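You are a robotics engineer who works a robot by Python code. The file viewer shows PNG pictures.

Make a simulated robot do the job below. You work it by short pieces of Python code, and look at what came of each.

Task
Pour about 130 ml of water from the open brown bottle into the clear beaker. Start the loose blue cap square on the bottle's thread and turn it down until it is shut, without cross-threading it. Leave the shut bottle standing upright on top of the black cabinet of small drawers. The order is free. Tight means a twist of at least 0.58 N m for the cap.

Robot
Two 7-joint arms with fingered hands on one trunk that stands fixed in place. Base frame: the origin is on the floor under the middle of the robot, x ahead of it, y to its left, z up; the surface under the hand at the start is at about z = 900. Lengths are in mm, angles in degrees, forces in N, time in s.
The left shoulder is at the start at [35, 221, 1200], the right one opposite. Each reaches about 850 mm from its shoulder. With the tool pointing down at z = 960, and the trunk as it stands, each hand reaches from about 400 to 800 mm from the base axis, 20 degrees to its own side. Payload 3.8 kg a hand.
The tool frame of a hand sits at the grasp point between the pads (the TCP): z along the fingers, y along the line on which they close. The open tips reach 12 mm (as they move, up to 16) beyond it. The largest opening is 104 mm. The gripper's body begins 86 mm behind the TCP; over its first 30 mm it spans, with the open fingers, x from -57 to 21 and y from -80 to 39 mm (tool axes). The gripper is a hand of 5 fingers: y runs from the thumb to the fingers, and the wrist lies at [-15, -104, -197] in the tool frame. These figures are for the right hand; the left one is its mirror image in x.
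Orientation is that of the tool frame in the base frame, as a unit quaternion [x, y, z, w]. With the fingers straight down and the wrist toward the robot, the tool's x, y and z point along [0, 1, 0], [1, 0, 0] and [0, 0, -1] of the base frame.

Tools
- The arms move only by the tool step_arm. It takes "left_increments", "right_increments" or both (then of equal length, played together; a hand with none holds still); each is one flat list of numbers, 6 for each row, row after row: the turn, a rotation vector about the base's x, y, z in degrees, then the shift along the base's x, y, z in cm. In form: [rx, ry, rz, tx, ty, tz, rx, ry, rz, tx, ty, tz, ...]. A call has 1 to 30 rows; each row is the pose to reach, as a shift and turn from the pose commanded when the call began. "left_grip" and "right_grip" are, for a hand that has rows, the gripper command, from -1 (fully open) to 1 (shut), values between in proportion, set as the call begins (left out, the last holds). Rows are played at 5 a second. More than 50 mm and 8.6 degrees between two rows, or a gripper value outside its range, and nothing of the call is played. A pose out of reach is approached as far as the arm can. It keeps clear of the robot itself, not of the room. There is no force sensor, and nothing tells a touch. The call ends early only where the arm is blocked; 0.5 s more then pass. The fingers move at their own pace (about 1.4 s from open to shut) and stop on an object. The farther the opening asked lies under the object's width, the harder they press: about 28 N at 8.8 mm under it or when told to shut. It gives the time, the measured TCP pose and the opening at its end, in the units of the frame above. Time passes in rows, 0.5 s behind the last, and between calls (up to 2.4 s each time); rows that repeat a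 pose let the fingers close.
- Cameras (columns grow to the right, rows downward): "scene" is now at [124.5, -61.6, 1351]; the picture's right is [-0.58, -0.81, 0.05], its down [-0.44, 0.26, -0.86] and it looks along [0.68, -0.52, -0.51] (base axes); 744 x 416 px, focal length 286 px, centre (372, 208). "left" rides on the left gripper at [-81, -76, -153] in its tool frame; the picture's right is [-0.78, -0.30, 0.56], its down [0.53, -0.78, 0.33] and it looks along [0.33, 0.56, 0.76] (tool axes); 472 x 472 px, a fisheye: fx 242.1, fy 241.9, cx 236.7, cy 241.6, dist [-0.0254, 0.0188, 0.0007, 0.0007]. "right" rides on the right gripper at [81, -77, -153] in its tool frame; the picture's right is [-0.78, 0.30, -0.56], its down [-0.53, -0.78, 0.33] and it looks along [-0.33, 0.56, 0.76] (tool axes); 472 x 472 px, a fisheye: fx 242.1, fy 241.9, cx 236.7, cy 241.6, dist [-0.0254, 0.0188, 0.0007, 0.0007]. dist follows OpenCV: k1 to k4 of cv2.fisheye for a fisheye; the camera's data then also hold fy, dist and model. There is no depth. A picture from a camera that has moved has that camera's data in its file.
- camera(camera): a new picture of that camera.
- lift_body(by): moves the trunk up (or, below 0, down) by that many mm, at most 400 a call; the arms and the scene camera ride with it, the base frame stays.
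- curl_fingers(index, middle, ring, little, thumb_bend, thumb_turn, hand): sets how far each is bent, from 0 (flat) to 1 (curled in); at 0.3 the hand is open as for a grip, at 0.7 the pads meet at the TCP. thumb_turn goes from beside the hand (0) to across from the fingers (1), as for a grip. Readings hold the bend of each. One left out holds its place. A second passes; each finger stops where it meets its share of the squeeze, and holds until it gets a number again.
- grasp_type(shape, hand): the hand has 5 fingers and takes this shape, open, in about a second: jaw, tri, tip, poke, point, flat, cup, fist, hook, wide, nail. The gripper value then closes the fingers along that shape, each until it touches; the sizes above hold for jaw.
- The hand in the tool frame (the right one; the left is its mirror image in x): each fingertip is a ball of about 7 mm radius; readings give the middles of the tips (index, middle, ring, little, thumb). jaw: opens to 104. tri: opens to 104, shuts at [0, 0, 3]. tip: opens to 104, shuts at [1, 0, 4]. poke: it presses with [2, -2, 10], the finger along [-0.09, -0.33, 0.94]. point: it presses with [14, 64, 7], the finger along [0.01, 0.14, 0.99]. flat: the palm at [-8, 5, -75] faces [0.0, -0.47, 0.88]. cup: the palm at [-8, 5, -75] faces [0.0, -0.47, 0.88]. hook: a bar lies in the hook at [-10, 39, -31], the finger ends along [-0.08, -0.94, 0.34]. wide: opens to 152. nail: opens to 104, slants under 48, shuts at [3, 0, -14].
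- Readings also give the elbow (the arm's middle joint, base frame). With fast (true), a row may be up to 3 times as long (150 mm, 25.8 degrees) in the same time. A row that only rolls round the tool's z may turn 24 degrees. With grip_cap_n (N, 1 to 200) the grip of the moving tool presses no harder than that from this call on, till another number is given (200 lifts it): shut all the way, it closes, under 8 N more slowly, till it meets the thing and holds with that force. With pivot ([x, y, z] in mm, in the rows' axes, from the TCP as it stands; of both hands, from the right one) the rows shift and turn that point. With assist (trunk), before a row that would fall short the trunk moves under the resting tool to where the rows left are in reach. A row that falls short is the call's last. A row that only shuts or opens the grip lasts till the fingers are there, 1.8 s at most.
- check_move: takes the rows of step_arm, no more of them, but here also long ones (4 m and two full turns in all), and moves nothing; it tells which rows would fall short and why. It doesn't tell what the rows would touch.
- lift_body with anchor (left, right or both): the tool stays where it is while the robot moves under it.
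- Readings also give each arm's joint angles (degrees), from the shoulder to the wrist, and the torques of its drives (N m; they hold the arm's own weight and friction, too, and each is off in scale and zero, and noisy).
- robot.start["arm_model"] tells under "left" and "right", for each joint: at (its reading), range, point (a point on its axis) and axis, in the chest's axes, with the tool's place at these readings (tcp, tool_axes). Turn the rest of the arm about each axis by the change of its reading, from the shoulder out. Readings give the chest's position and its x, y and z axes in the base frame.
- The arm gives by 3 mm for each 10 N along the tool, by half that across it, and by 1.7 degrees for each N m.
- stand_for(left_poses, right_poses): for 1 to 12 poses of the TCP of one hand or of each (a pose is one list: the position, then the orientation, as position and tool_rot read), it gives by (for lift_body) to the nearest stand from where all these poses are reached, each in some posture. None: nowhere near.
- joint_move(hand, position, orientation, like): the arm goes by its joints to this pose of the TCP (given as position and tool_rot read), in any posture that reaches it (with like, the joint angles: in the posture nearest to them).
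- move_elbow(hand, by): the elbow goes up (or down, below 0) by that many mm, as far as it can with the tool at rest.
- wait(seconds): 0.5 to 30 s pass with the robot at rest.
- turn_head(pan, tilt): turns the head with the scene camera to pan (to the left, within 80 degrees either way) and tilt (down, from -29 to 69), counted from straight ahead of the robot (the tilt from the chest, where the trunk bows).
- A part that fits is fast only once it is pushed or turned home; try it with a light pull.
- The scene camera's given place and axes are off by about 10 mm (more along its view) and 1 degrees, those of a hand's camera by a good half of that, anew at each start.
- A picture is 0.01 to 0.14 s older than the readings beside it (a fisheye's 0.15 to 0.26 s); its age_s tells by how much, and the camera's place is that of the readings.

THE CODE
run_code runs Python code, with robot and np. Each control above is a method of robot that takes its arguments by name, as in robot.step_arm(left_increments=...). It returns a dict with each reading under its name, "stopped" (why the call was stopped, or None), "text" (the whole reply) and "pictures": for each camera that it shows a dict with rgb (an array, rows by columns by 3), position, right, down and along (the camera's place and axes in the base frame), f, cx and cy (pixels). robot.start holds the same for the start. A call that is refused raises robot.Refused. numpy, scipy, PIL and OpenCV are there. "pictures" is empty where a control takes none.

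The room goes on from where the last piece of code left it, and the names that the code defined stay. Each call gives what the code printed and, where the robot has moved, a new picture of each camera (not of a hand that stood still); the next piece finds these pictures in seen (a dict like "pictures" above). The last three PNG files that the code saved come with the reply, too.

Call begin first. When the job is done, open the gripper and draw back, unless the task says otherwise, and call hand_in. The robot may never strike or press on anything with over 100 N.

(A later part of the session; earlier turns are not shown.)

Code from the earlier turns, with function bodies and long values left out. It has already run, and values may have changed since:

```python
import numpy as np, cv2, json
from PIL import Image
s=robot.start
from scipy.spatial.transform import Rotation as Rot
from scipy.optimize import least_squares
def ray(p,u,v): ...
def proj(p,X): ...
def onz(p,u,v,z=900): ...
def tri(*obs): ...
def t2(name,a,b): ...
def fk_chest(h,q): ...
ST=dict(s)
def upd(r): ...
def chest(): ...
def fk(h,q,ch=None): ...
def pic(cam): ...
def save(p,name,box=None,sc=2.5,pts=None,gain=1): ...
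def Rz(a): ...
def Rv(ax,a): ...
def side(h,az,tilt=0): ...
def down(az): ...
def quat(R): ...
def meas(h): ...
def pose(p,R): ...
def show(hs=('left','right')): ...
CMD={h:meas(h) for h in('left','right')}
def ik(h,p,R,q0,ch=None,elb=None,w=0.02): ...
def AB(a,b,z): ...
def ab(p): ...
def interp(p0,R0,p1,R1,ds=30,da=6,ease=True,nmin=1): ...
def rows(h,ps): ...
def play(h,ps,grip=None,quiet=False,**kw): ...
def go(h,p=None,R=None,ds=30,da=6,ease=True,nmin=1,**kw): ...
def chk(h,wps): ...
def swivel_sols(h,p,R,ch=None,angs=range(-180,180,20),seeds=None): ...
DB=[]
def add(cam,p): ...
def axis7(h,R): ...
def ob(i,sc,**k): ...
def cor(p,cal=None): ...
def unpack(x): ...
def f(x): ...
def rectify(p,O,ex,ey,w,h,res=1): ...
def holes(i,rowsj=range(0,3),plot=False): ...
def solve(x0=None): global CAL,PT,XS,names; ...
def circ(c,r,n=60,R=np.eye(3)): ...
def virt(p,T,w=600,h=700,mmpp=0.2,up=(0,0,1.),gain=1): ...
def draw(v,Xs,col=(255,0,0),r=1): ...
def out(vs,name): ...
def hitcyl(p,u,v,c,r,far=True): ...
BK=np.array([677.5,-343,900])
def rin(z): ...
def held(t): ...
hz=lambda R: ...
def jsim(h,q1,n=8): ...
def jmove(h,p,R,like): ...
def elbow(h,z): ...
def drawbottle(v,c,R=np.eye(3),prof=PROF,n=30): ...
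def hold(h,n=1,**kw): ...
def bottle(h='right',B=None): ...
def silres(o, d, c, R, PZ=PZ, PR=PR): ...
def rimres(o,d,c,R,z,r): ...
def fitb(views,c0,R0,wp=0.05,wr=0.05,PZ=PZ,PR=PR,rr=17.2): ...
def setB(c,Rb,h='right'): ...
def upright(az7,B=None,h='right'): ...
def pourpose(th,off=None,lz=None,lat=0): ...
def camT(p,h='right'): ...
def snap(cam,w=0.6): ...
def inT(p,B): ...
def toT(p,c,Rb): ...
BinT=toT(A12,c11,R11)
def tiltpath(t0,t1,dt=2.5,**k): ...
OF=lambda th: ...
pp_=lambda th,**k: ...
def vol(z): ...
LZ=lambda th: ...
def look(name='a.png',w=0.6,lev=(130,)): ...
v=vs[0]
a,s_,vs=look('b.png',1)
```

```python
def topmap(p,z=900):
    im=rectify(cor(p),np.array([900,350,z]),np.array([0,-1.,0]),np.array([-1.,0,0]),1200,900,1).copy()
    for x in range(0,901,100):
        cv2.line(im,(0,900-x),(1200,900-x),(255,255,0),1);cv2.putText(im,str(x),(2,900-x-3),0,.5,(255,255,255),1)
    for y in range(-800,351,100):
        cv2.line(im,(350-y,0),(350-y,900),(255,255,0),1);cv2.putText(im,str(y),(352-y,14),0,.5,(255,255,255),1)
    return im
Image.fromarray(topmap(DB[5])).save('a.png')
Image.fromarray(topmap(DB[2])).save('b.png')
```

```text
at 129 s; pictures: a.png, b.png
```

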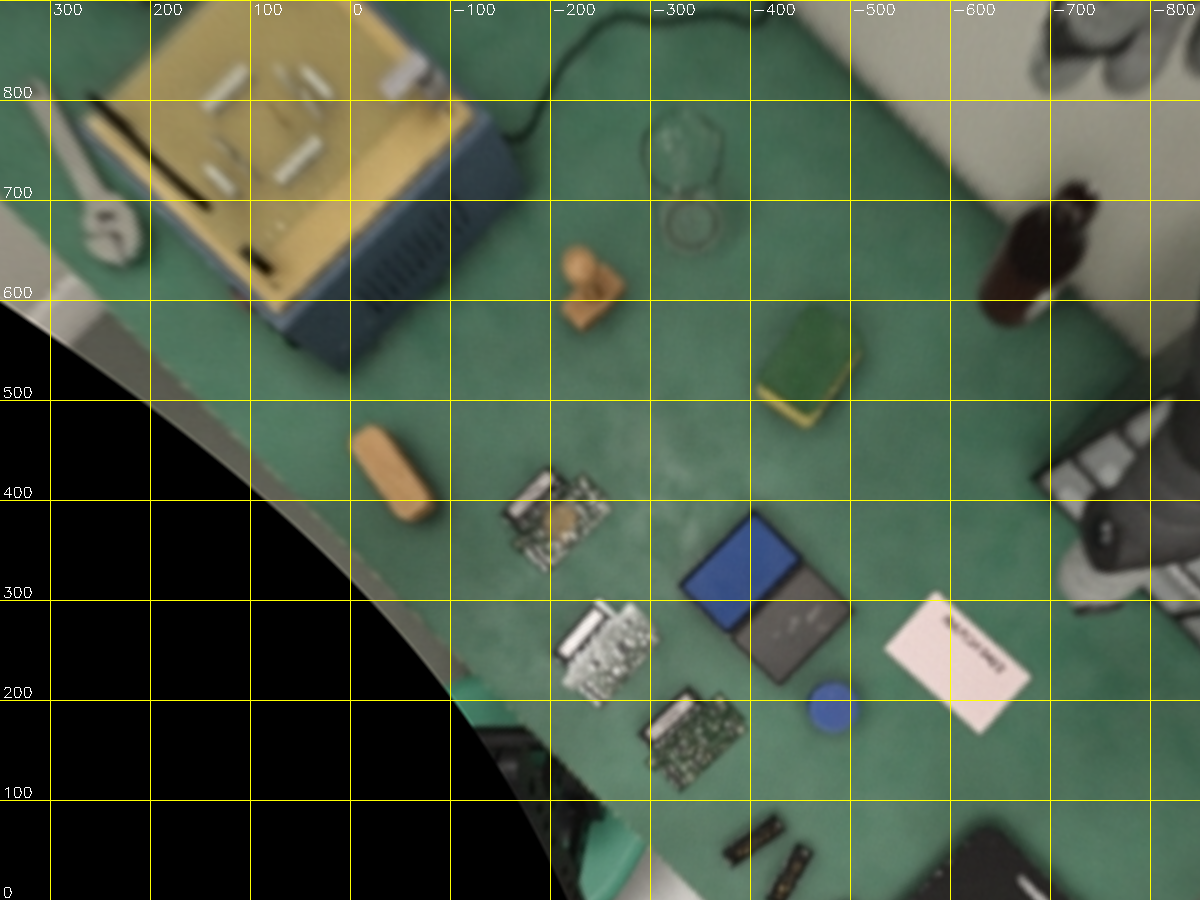

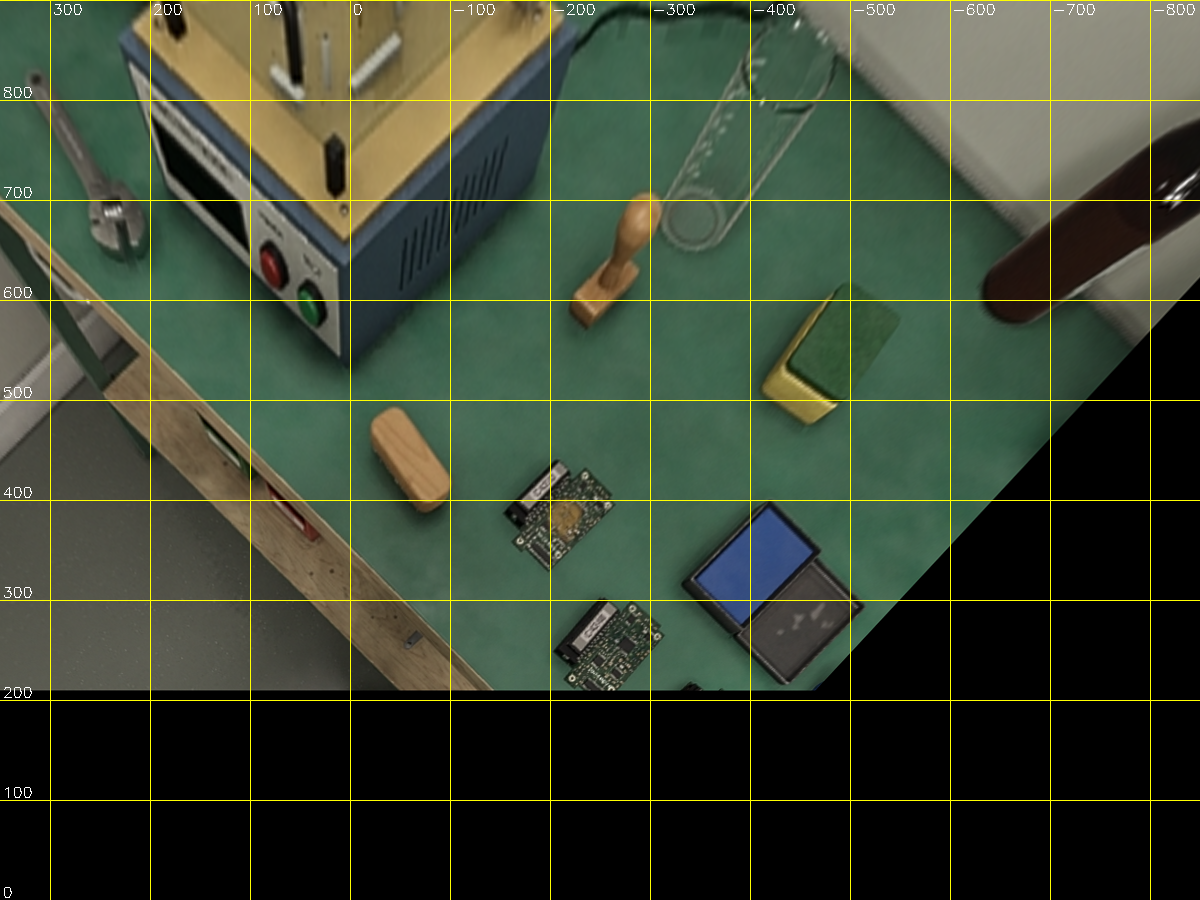

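```python
CH0=(np.array(s['chest position']),np.array(s['chest axes']).T)
SP=np.array([475,-310,900.])
def placepose(c,az7,B=None):
    B=B or BinT;R=upright(az7,B);return c-R@B[0],R
for az in(20,40,60):
    for a_,q,e in swivel_sols('right',*placepose(SP,az),CH0,angs=[-90,-75,-60],seeds=[[40,60,-10,90,80,-40,50]]): print('set',az,a_,q,e)
for az in(-75,-90):
    Rl=side('left',az,22)
    for a_,q,e in swivel_sols('left',SP+[0,0,64]+10*hz(Rl),Rl,CH0,angs=[-90,-70,-50],seeds=[[40,30,10,70,-20,-40,-130],[40,30,10,70,90,40,0]]): print('left',az,a_,q,e)
for az in(120,90,60,30,0,-30,-60,-90):
    for a_,q,e in swivel_sols('right',SP+[0,0,135],down(az),CH0,angs=[-120,-100],seeds=[[20,110,0,90,90,-70,50]]): print('turn',az,a_,q,e)
```

```text
set 20 -60 [-22.2  47.8  18.6 119.6  71.4 -26.3  48.1] [ -25.9 -442.4 1019.2]
set 40 -90 [-21.8  75.9   7.9 105.2 150.  -25.8 -15.7] [  31.6 -504.  1127.3]
set 40 -75 [-15.9  63.6  10.7 105.2 125.3 -33.5   1.2] [  18.1 -483.8 1073.2]
set 40 -60 [-10.8  51.4  14.7 105.2 108.9 -43.5   9.4] [  15.  -452.7 1022.9]
set 60 -90 [ 23.4  75.8 -33.7  87.8 154.2 -51.7 -24.5] [  86.6 -498.8 1124.8]
set 60 -75 [ 10.7  65.6 -11.4  87.8 137.1 -57.3 -14.5] [  76.9 -483.3 1077.9]
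set 60 -60 [  8.6  54.7   0.7  87.8 122.2 -64.9  -7.4] [  75.7 -458.4 1034.2]
left -75 -70 [ 66.9  -6.5 -92.9  79.2  -9.  -52.1 158.3] [ 287.8  159.9 1063.5]
left -75 -50 [ 53.4  -7.4 -79.6  79.2 -15.5 -49.6 143.2] [ 252.9  156.  1014.4]
left -90 -90 [  80.3   -3.  -104.3   78.5   -4.5  -32.7  168.6] [ 314.4  178.7 1119.4]
left -90 -70 [ 67.1  -1.3 -89.8  78.5  -1.6 -32.  146.3] [ 293.1  186.2 1064. ]
left -90 -50 [ 53.9  -3.  -75.3  78.5   1.5 -32.  123.7] [ 259.2  178.4 1015.2]
turn 120 -120 [ -51.5  130.6   41.2   72.9  152.   -90.4 -113. ] [ 218.9 -428.7 1294.6]
turn 90 -120 [-38.  123.4  28.9  85.7 154.8 -70.2 -90.1] [ 172.4 -455.7 1308.7]
turn 90 -100 [-59.6 113.2  62.1  85.7 136.3 -77.5 -79.1] [ 167.3 -477.8 1247.4]
turn 60 -120 [-20.3 119.5  13.2 100.4 148.3 -48.5 -61.2] [ 125.6 -470.7 1323.2]
turn 60 -100 [-40.6 105.1  44.1 100.4 126.5 -58.3 -47.9] [ 119.2 -496.3 1252.2]
turn 30 -120 [ -7.2 119.2   3.  113.6 120.4 -33.2 -11.4] [  95.  -474.  1334.4]
turn 30 -100 [-18.5 102.   23.4 113.6 101.5 -48.   -2.7] [  89.5 -502.9 1255.8]
turn 0 -120 [ -7.  120.2   6.1 122.3  82.1 -40.5  51.2] [  95.7 -470.5 1340.6]
turn 0 -100 [-21.8 102.6  28.2 122.3  73.9 -56.7  46.7] [  93.8 -501.7 1257.6]
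turn -30 -120 [-19.4 122.9  21.2 123.6  71.9 -62.6  89.6] [ 130.  -459.2 1341.4]
turn -30 -100 [-45.3 107.8  52.8 123.6  63.1 -78.   82.9] [ 133.1 -490.6 1257.8]
turn -60 -120 [-34.3 128.6  36.6 117.   77.4 -83.4 115.8] [ 178.4 -436.8 1336.9]
turn -60 -100 [-60.2 117.4  67.7 117.   65.5 -98.7 110.7] [ 184.7 -466.3 1256.5]
turn -90 -120 [-45.1 135.4  45.7 104.9  88.7 -98.4 137.7] [ 219.8 -409.9 1327.2]
turn -90 -100 [ -66.   126.9   72.3  104.9   75.3 -112.7  135.7] [ 225.9 -436.1 1256.2]
at 129 s; pictures: none, as the robot has not moved
```

```python
go('right',CMD['right'][0]+[-40,10,25],upright(5),ds=15,da=4)
r=upd(robot.lift_body(by=100,anchor='right'));print(r['stopped']);CMD['left']=meas('left');show()
```

```text
right [ 641.6 -442.4 1052.7] dp [ 0.1 -0.2 -0.8] dr [0.3 0.1 0. ] open 48.9 q [74.3, 88.8, -51.8, 96.7, 84.9, -28.0, 75.9] elb [111.7, -510.4, 1070.9]
t 130.3 chest [38.6, -1.0, 1079.1] 13.5 None
None
left [ 431.8   -6.8 1468.2] dp [0. 0. 0.] dr [0. 0. 0.] open 103.7 q [148.1, -1.8, -67.5, 38.4, 81.8, -115.1, 41.2] elb [212.3, 183.7, 1412.1]
right [ 642.3 -442.9 1053.1] dp [ 0.8 -0.7 -0.4] dr [ 0.2  0.  -0.1] open 48.8 q [67.4, 81.7, -66.2, 88.9, 79.9, -13.9, 76.6] elb [112.0, -506.3, 1154.2]
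t 132.5 chest [3.3, -1.2, 1180.9] 6.4 None
at 132 s; pictures: scene, right, left
```

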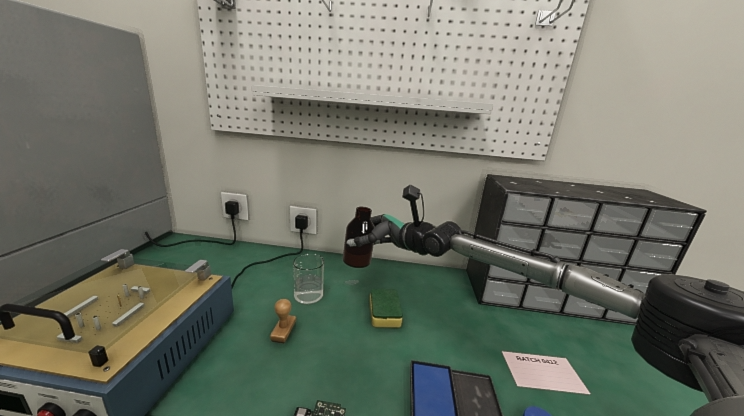

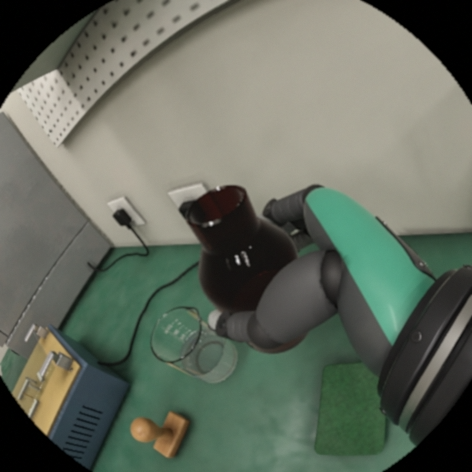

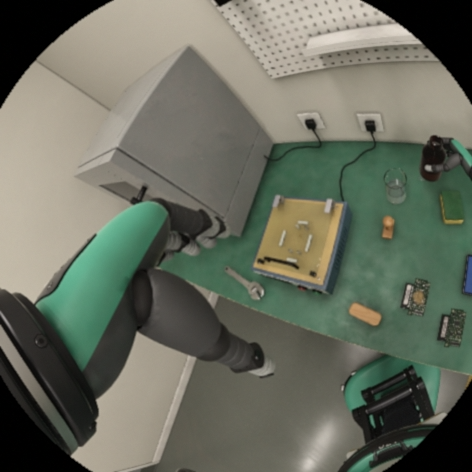

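```python
elbow('right',1085)
w=placepose(SP+[0,0,85],48)
chk('right',[w,placepose(SP,48)])
go('right',*w,ds=18,da=4)
upd(robot.turn_head(pan=-33,tilt=28))
a=snap('right');s_=snap('scene',0);c,Rb=inT(a,BinT)
vs=[drawbottle(virt(cor(p),c+[0,0,70],800,800,.22,gain=1.5),c,Rb) for p in(a,s_)];out(vs,'a.png')
```

```text
right [ 642.2 -442.6 1053.6] dp [ 0.7 -0.4  0.1] dr [ 0.2  0.  -0.1] open 48.8 q [27.6, 68.6, -13.4, 88.7, 72.5, -27.4, 67.3] elb [109.8, -490.0, 1085.9]
t 134.1 chest [3.1, -0.6, 1183.2] 6.2 None
every row is in reach
right fingertips at the last pose, as now bent (base frame): [[511.0, -289.0, 969.0], [514.0, -296.0, 955.0], [516.0, -308.0, 942.0], [510.0, -326.0, 934.0], [442.0, -289.0, 964.0]]
right [ 477.6 -295.  1050.2] dp [-0.  -0.3  0.7] dr [0.4 0.1 0. ] open 48.8 q [-4.2, 61.4, 20.0, 107.1, 116.9, -53.3, 16.7] elb [43.4, -479.9, 1046.0]
t 137.8 chest [2.7, -0.4, 1183.2] 6.2 None
at 140 s; pictures: scene, right, a.png
```

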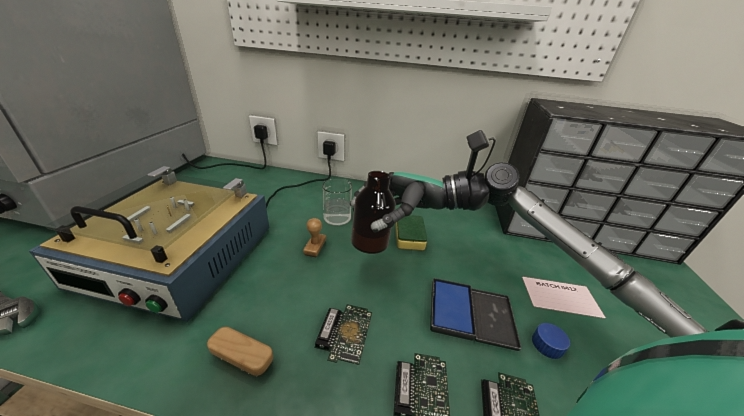

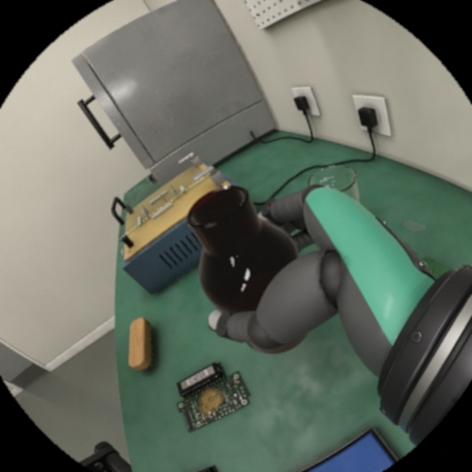

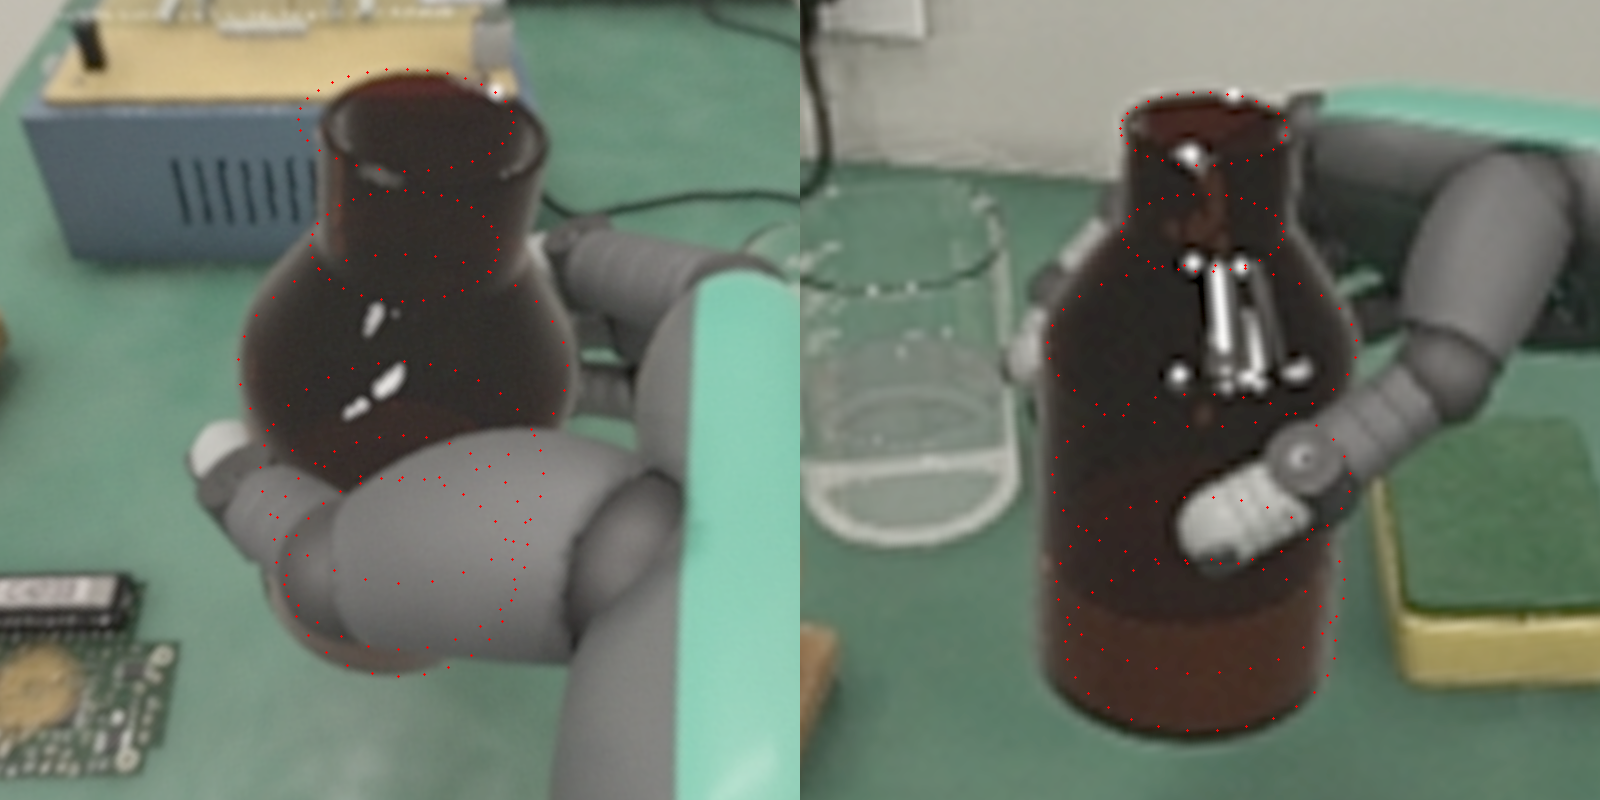

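```python
c2,R2_=fitb([(vs[0],[(320,125),(425,70),(549,143),(319,190),(317,225),(542,195),(532,240),(275,272),(243,335),(243,390),(565,310),(579,365),(573,415),(264,590),(300,645),(390,675),(430,670)],[(380,176),(440,183),(505,175)],1),
 (vs[1],[(324,130),(410,94),(491,132),(323,200),(490,205),(280,262),(243,340),(236,450),(236,560),(238,660),(280,718),(385,743),(490,715),(525,670),(535,570),(558,350),(530,275)],[],.7)],c,Rb)
BinT=toT(a,c2,R2_);print(BinT[0],BinT[1][:,2]*57.3,R2_[:,2]*57.3,c2)
go('right',*placepose(SP+[0,0,20],48),ds=15,da=2)
a=snap('right');s_=snap('scene',0);c,Rb=inT(a,BinT);print(c,Rb[:,2]*57.3)
vs=[drawbottle(virt(cor(p),c+[0,0,70],800,800,.22,gain=1.5),c,Rb) for p in(a,s_)];out(vs,'a.png')
p,R=meas('right');print([p+R@t for t in ST['right_fingertips']])
```

```text
fit [ 1.   0.3 -1.1 -0.1 -4.2] res [ 0.7  0.1 -0.3  0.8  1.2  0.6  0.7  0.9  0.1 -0.3  1.2  0.6  0.5 -0.3 -0.5  6.2 -0.6  1.3  0.4  0.1 -0.8 -0.4 -0.5 -0.8 -0.1  0.5 -0.4  0.5  0.7  0.8  1.1
 -0.2 -1.2 -1.7 -1.7 -0.1  0.8]
[-63.   -8.6  19.7] [ 49.2   6.2 -28.8] [ 2.5 -3.8 57.1] [ 472.6 -304.4  984.4]
right [ 474.9 -294.5  986. ] dp [-1.5  0.6  1.2] dr [ 0.2 -0.1  0. ] open 48.6 q [-5.2, 56.2, 15.7, 104.3, 114.6, -52.6, 5.0] elb [38.4, -468.9, 1022.2]
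t 141.1 chest [2.7, -0.3, 1182.9] 6.2 None
[ 473.9 -308.5  920.8] [-0.1 -0.2 57.3]
[array([ 506.2, -286.5,  992.9]), array([ 509.8, -296.2,  977.7]), array([ 513.8, -307.7,  965.6]), array([ 508.5, -326.9,  958.8]), array([ 438.6, -290.5,  983.6])]
at 142 s; pictures: scene, right, a.png
```

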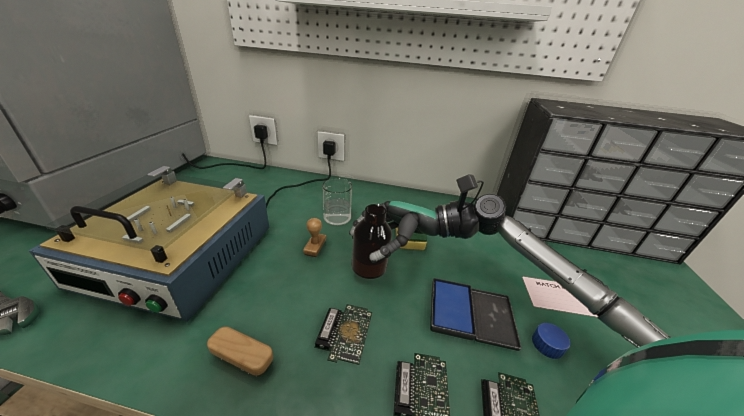

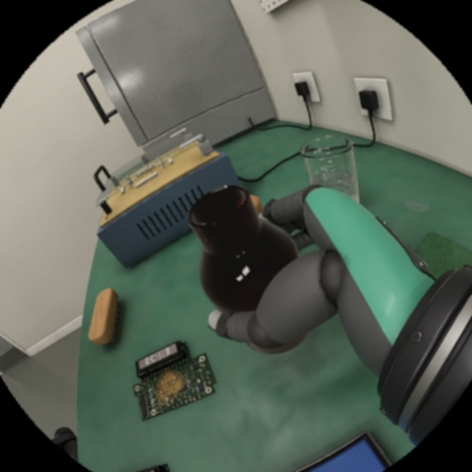

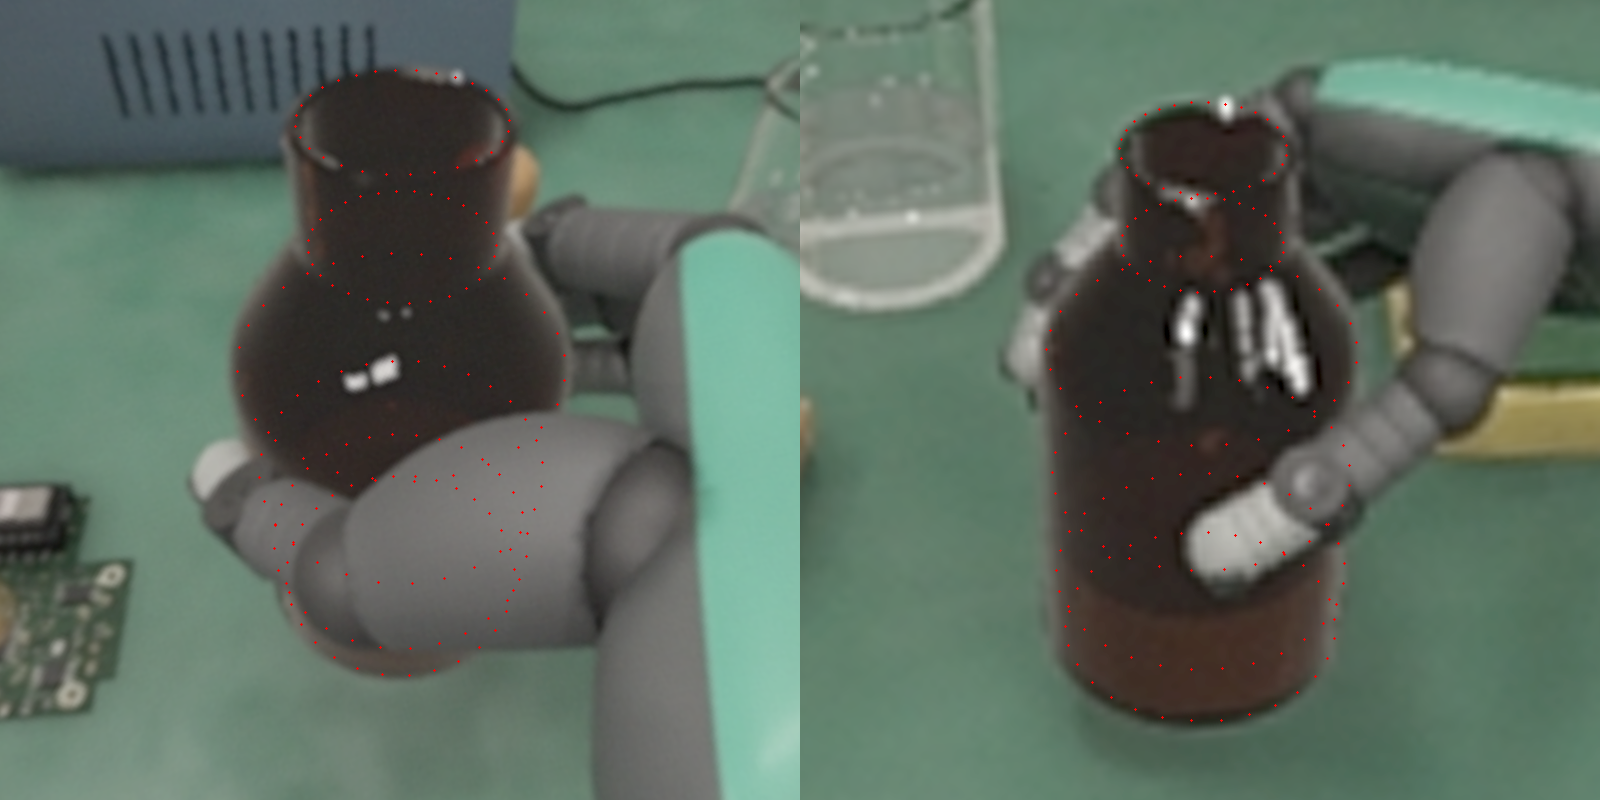

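```python
def jac(h):
    q=np.array(ST[h+'_joint angles']);p0,R0,_=fk(h,q);J=np.zeros((6,7))
    for i in range(7):
        d=np.zeros(7);d[i]=.1;p,R,_=fk(h,q+d);J[:3,i]=(p-p0)/1000/np.radians(.1);J[3:,i]=Rot.from_matrix(R@R0.T).as_rotvec()/np.radians(.1)
    return J
def tq(h): return np.array(ST[h+'_joint torques'])
def wrench(h,t0): # wrench that the tool puts on the world, from the change of the drive torques
    return np.linalg.lstsq(jac(h).T,tq(h)-t0,rcond=None)[0]
go('right',*placepose(SP+[0,0,8],48),ds=5,quiet=True);t0=tq('right')
for dz in(5,3,1,-1,-3):
    go('right',*placepose(SP+[0,0,dz],48),nmin=2,quiet=True);w=wrench('right',t0);print(dz,meas('right')[0]-CMD['right'][0],np.round(tq('right')-t0,2).tolist(),w[:3])
    if w[2]<-6: break
```

```text
5 [-0.7  0.4 -0.2] [0.26, -0.55, -0.5, -0.67, 0.01, -0.04, -0.08] [ 5.8 -1.4 -2.7]
3 [-0.5  1.1  0.1] [0.2, -0.43, -0.37, -0.61, 0.07, -0.19, -0.07] [ 4.6 -1.9 -2.2]
1 [0.7 0.2 0.6] [0.09, -0.57, -0.33, -0.56, 0.13, -0.19, -0.07] [ 3.5 -1.8 -2.2]
-1 [-0.2  1.6  0.3] [-0.19, 0.11, -0.53, -0.8, -0.01, -0.27, -0.05] [ 4.2 -2.  -1.8]
-3 [-0.1  1.6  3.2] [-2.49, 0.08, -1.78, -1.18, -0.63, -0.69, -0.11] [-1.6 -0.9 -4. ]
at 146 s; pictures: scene, right
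```

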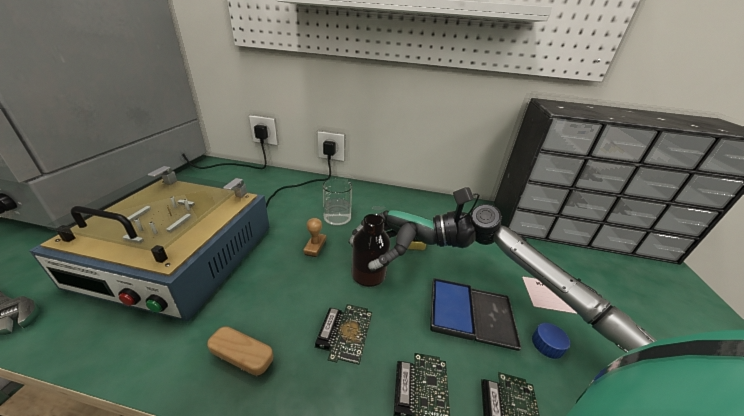

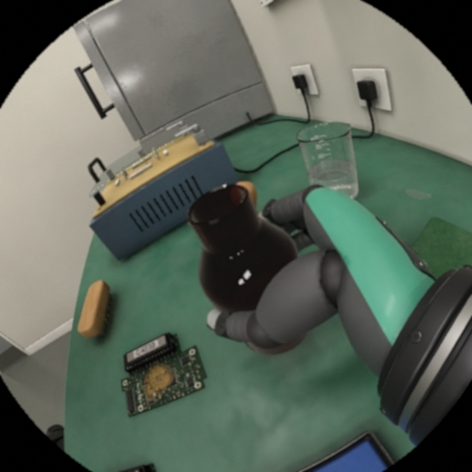

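```python
hold('right',3,grip=1,grip_cap_n=4,quiet=True)
hold('right',3,grip=-0.4,quiet=True);hold('right',2,grip=-1,grip_cap_n=200)
a=snap('right');s_=snap('scene',0)
vs=[drawbottle(virt(cor(p),SP+[0,0,70],800,800,.22,gain=1.5),SP) for p in(a,s_)];out(vs,'a.png');AS=a;SS=s_
p,R=CMD['right']
go('right',p-75*hz(R)+[0,0,35],ds=12)
a=snap('right');s_=snap('scene',0)
vs=[drawbottle(virt(cor(p),SP+[0,0,70],800,800,.22,gain=1.5),SP) for p in(a,s_)];out(vs,'b.png')
```

```text
right [ 475.3 -295.5  962.5] dp [-1.1 -0.4  0.7] dr [ 0.2 -0.  -0. ] open 96.4 q [-4.8, 54.1, 13.8, 102.4, 114.0, -52.4, 2.0] elb [37.0, -464.3, 1009.2]
t 154.8 chest [-0.2, 1.1, 1183.9] 6.2 None
right [ 473.2 -370.2  996.8] dp [ 0.3 -0.1 -0. ] dr [ 0.2 -0.  -0. ] open 96.4 q [-3.2, 57.8, 21.2, 92.6, 120.4, -63.4, -1.8] elb [43.7, -473.8, 1029.1]
t 159.3 chest [0.0, 1.0, 1183.6] 6.2 None
at 160 s; pictures: scene, right, a.png, b.png
```

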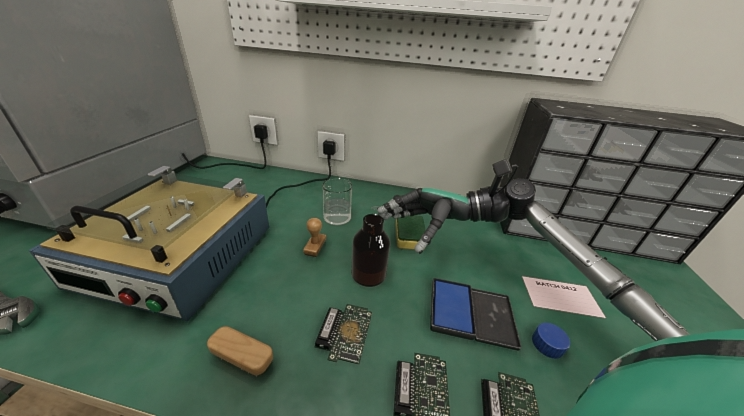

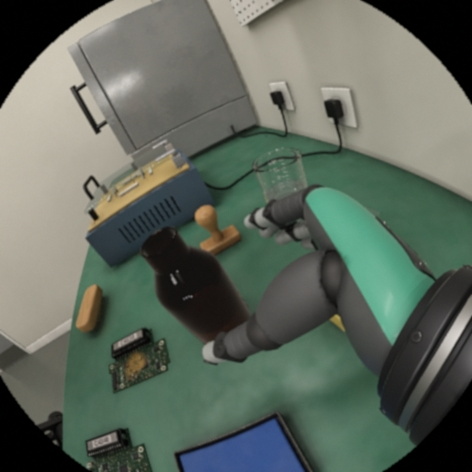

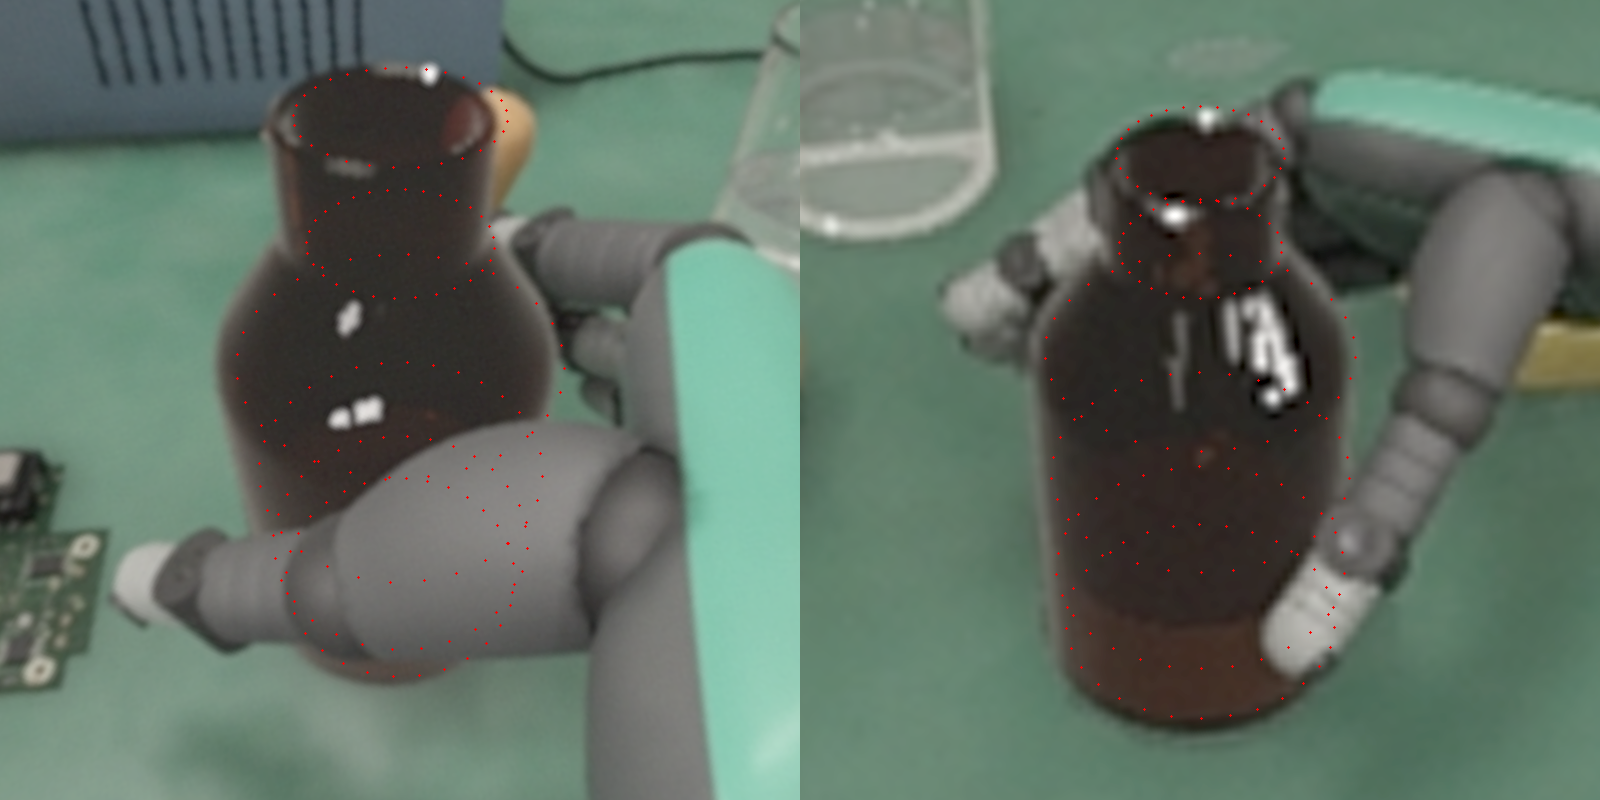

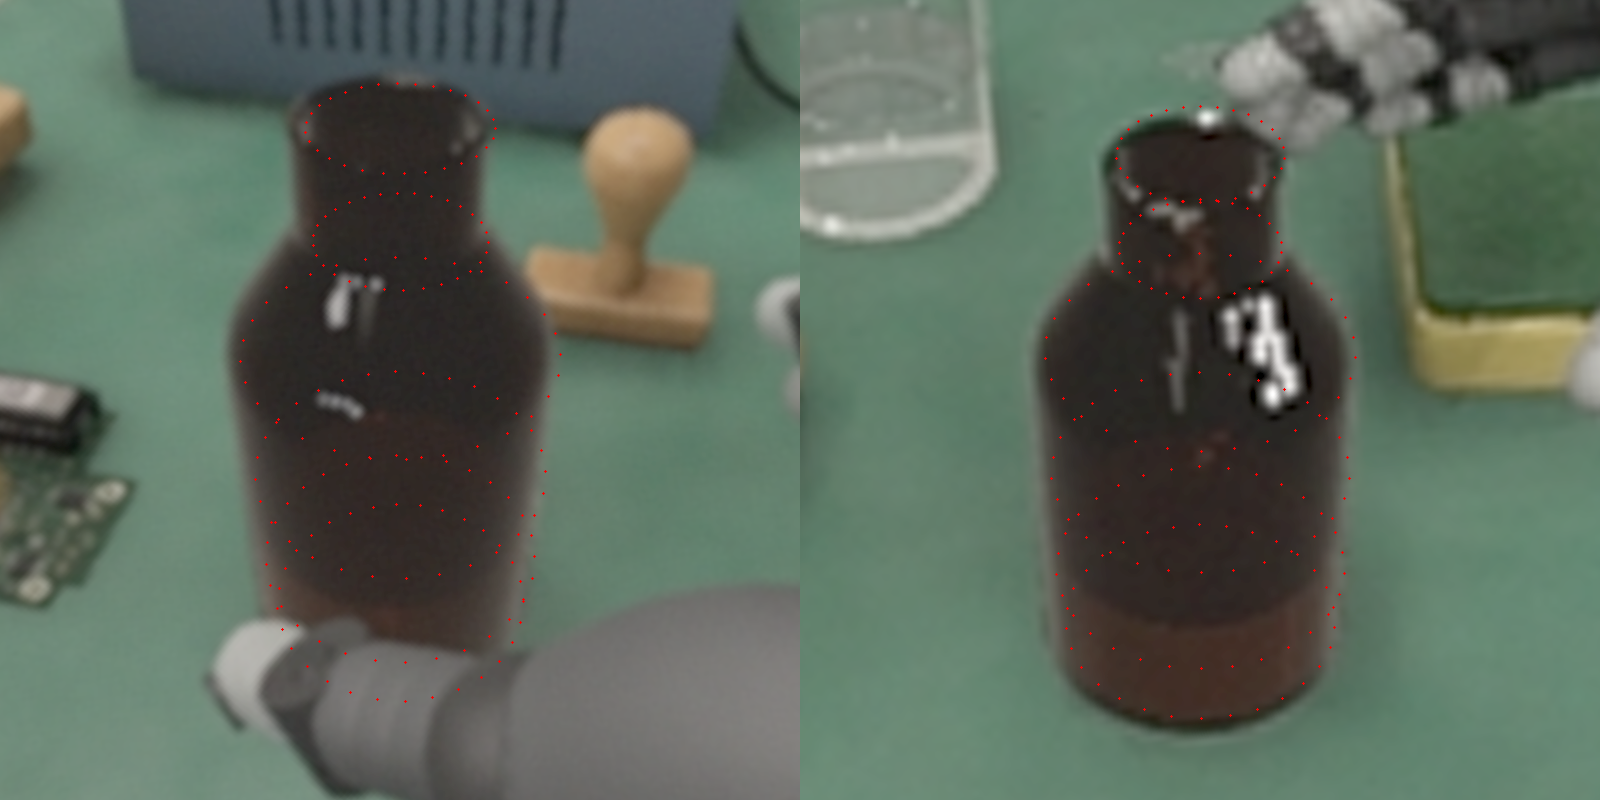

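```python
cB,_=fitb([(vs[0],[(289,125),(390,74),(489,125),(295,195),(483,195),(262,275),(229,350),(237,450),(258,600),(553,345),(545,440),(524,600),(520,270)],[],1),
 (vs[1],[(302,165),(390,116),(483,165),(308,235),(478,235),(265,295),(234,360),(238,520),(248,660),(300,715),(395,733),(490,712),(534,660),(548,500),(553,360),(525,295)],[],.7)],SP,np.eye(3),wr=10);print(cB)
go('right',[450,-430,1120],ds=25)
elbow('right',1230)
r=upd(robot.grasp_type(shape='tri',hand='right'));print(ST['right_fingertips'],ST['right_opening'])
hold('right',2,grip=-0.25,quiet=True);print(ST['right_fingertips'],ST['right_opening'])
CP=np.array([196,-481,900.])
for az in(90,60,45,20,0,-45):
    for a_,q,e in swivel_sols('right',CP+[0,0,14],down(az),angs=[-120,-100,-80],seeds=[[0,100,0,110,90,-70,50]]): print('cap',az,a_,q,e)
```

```text
fit [-0.8  2.7 -1.2  0.   0. ] res [-0.1  1.1  0.1 -0.4 -0.4 -0.1 -0.5 -0.1 -0.1 -0.  -0.1 -0.5  1.1 -0.1 -0.3  0.2 -0.6 -0.2 -1.  -0.4  0.1  0.8  0.8 -0.4  0.8  0.4  0.1  0.1 -0.1]
[ 474.2 -307.3  898.8]
right [ 449.1 -428.9 1119.8] dp [-0.9  1.1 -0.2] dr [ 0.2 -0.  -0. ] open 96.4 q [-1.7, 67.5, 34.4, 87.3, 125.8, -75.6, 6.5] elb [53.4, -493.2, 1079.7]
t 164.1 chest [0.0, 1.0, 1183.7] 6.2 None
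right [ 449.3 -428.7 1119.8] dp [-0.7  1.3 -0.2] dr [ 0.2 -0.  -0. ] open 96.4 q [-51.7, 80.0, 66.1, 87.3, 148.7, -64.7, -5.8] elb [28.1, -515.0, 1156.1]
t 166.1 chest [3.0, 0.1, 1181.8] 6.2 None
[[8.2, 55.5, 4.2], [-9.0, 58.9, 4.3], [-24.8, -6.7, -51.8], [-37.0, -8.9, -54.4], [0.2, -59.2, 1.2]] 96.3
[[7.5, 40.5, 4.4], [-8.3, 39.6, 3.5], [-24.7, -7.4, -55.1], [-35.8, -8.0, -62.2], [-0.7, -39.9, 3.0]] 65.4
cap 90 -120 [  58.   123.1  -81.4  109.5  139.2  -75.6 -119.4] [ -61.  -481.4 1264.9]
cap 90 -100 [  89.6  123.   -97.7  109.5  124.8  -87.1 -109. ] [ -91.6 -481.7 1189.3]
cap 90 -80 [ 118.6  127.4 -111.1  109.5  112.5 -100.6 -101.6] [ -97.2 -469.6 1108.9]
cap 60 -120 [  64.2  132.1  -89.3  115.6  143.2  -60.2 -101.3] [-104.7 -457.5 1270.3]
cap 60 -100 [ 90.3 133.4 -99.3 115.6 126.1 -71.6 -89. ] [-136.6 -453.  1191.6]
cap 60 -80 [ 114.6  137.5 -107.1  115.6  112.5  -85.6  -81. ] [-141.2 -438.9 1107.9]
cap 45 -120 [ 66.  137.  -92.1 120.  143.  -51.2 -90.9] [-125.3 -441.8 1274.2]
cap 45 -100 [  90.4  138.9 -100.   120.   124.2  -63.1  -77.5] [-158.  -434.7 1193.3]
cap 45 -80 [ 113.1  143.  -105.9  120.   110.   -77.7  -69.6] [-162.1 -419.1 1107.3]
cap 20 -120 [ 67.7 144.7 -95.6 128.8 136.2 -34.9 -67.9] [-153.4 -413.5 1281.3]
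at 168 s; pictures: scene, right
```

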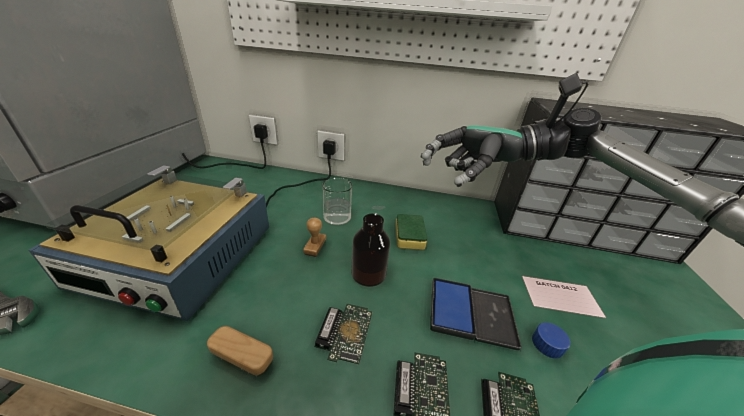

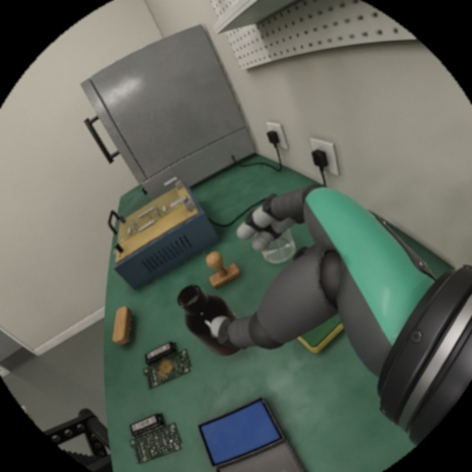

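```python
def singx(h,p,R,q0):
    def f(x):
        q=np.array([0,90,*x[:5]]);pp,RR,_=fk(h,q)
        return np.concatenate([pp-p-[x[5],0,0],Rot.from_matrix(RR@R.T).as_rotvec()*200])
    r=least_squares(f,[q0[0]+q0[2],*q0[3:],0]);return r.x,np.linalg.norm(r.fun)
elbow('right',1100)
x,e=singx('right',*CMD['right'],ST['right_joint angles']);print(x,e)
go('right',CMD['right'][0]+[x[5],0,0],ds=10)
elbow('right',1260)
```

```text
right [ 449.1 -429.  1119.3] dp [-0.9  1.  -0.7] dr [ 0.1  0.  -0. ] open 65.5 q [-13.6, 73.0, 39.1, 87.2, 134.0, -70.9, 2.4] elb [39.2, -505.9, 1107.0]
t 169.9 chest [1.4, -0.5, 1182.3] 6.2 None
[  8.9  78.2 155.7 -62.8 -10.5  45.2] 1.4486298633124507e-13
right [ 495.8 -429.9 1119.9] dp [ 0.6  0.1 -0.1] dr [0.1 0.  0.1] open 65.5 q [-8.1, 90.5, 16.2, 77.8, 156.9, -62.9, -11.3] elb [72.5, -510.8, 1182.9]
t 171.6 chest [1.4, -0.5, 1182.3] 6.2 None
right [ 496.  -429.7 1119.9] dp [ 0.8  0.3 -0.1] dr [0.1 0.  0.1] open 65.5 q [-8.0, 90.4, 16.3, 77.9, 156.7, -62.9, -11.2] elb [71.5, -512.8, 1181.4]
t 172.4 chest [1.4, -0.5, 1182.3] 6.2 None
at 172 s; pictures: scene, right
```

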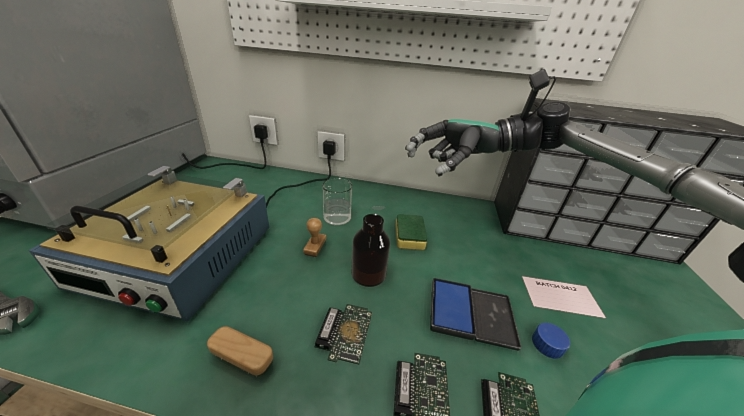

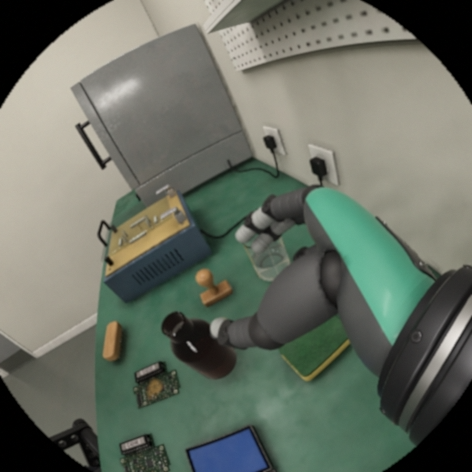

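```python
p,R,pts=fk('right',ST['right_joint angles']);print(pts[5],ab(pts[5]))
chk('right',[([490,-380,1120],down(55))])
go('right',[490,-380,1120],down(55),ds=25,da=6)
a=snap('right');AT1=a
v=drawbottle(virt(cor(a),cB+[0,0,100],800,800,.2,gain=1.5),cB);out([v],'a.png')
```

```text
[ 385.5 -610.5 1193.6] [ 704.3 -159.1 1193.6]
every row is in reach
right fingertips at the last pose, as now bent (base frame): [[507.0, -342.0, 1116.0], [521.0, -352.0, 1116.0], [507.0, -400.0, 1175.0], [515.0, -407.0, 1182.0], [467.0, -412.0, 1117.0]]
right [ 491.4 -379.8 1120.5] dp [1.4 0.2 0.5] dr [ 0.1 -0.1 -0. ] open 65.5 q [-18.3, 112.1, 29.8, 85.9, 138.3, -70.4, -51.9] elb [115.5, -487.7, 1280.0]
t 175.9 chest [1.6, -0.4, 1181.9] 6.2 None
at 177 s; pictures: scene, right, a.png
```

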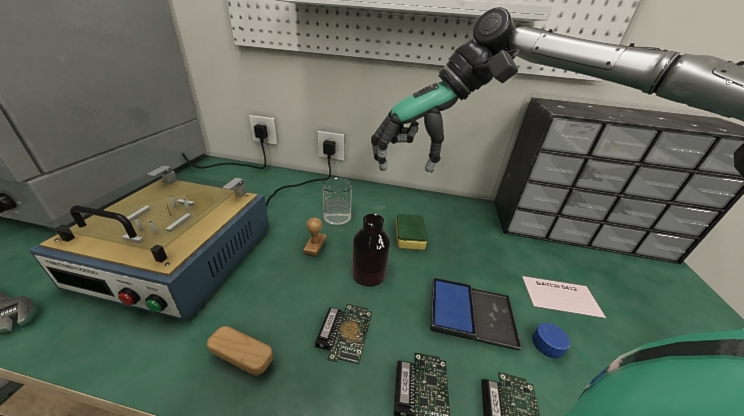

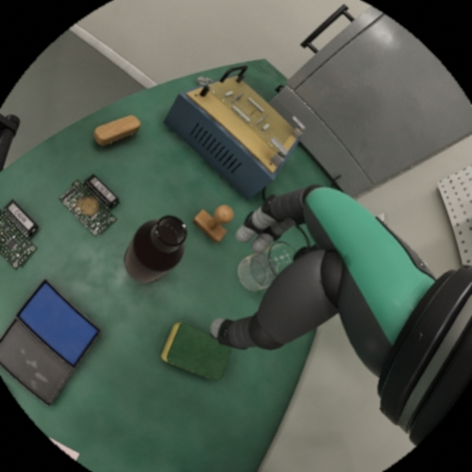

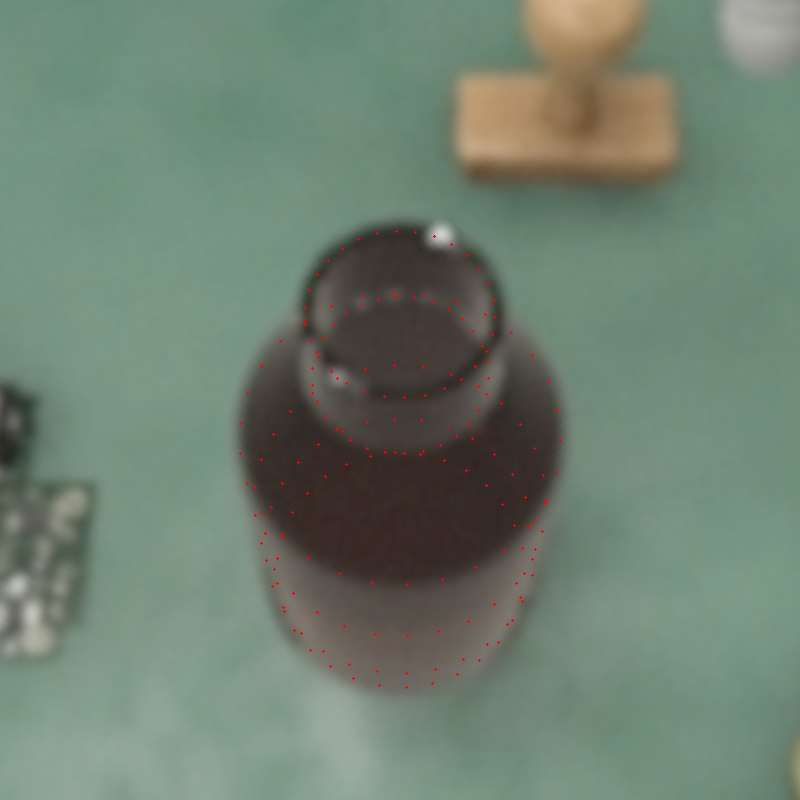

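```python
chk('right',[([330,-450,1100],down(70)),(CP+[0,0,110],down(75)),(CP+[0,0,14],down(75))])
go('right',[330,-450,1080],down(70),ds=25);C1=snap('right')
go('right',CP+[10,0,75],down(75),ds=25);C2=snap('right');C3=snap('scene',0)
def drawcap(v,c,R=np.eye(3),r=23.5,h=22,n=30):
    draw(v,circ(c,r,n,R));draw(v,circ(c+R[:,2]*h,r,n,R),(255,255,0));return v
vs=[drawcap(virt(cor(p),CP+[0,0,11],600,600,.15,gain=1.3),CP) for p in(C1,C2,C3)];out(vs,'a.png')
```

```text
every row is in reach
right fingertips at the last pose, as now bent (base frame): [[199.0, -440.0, 910.0], [215.0, -444.0, 910.0], [219.0, -494.0, 969.0], [229.0, -498.0, 976.0], [186.0, -519.0, 911.0]]
right [ 328.3 -450.2 1080.2] dp [-1.7 -0.2  0.2] dr [ 0.1 -0.2 -0. ] open 65.5 q [-7.6, 68.7, 48.8, 102.1, 111.4, -109.8, -56.6] elb [40.3, -500.0, 1089.9]
t 178.7 chest [1.3, -0.4, 1182.3] 6.2 None
right [ 206.4 -480.3  974. ] dp [ 0.4  0.7 -1. ] dr [-0.  -0.1 -0.3] open 65.5 q [-45.8, 48.0, 73.5, 112.6, 110.8, -108.6, -80.2] elb [-91.8, -457.9, 1065.7]
t 181.5 chest [0.1, -0.2, 1182.5] 6.3 None
at 182 s; pictures: scene, right, a.png
```

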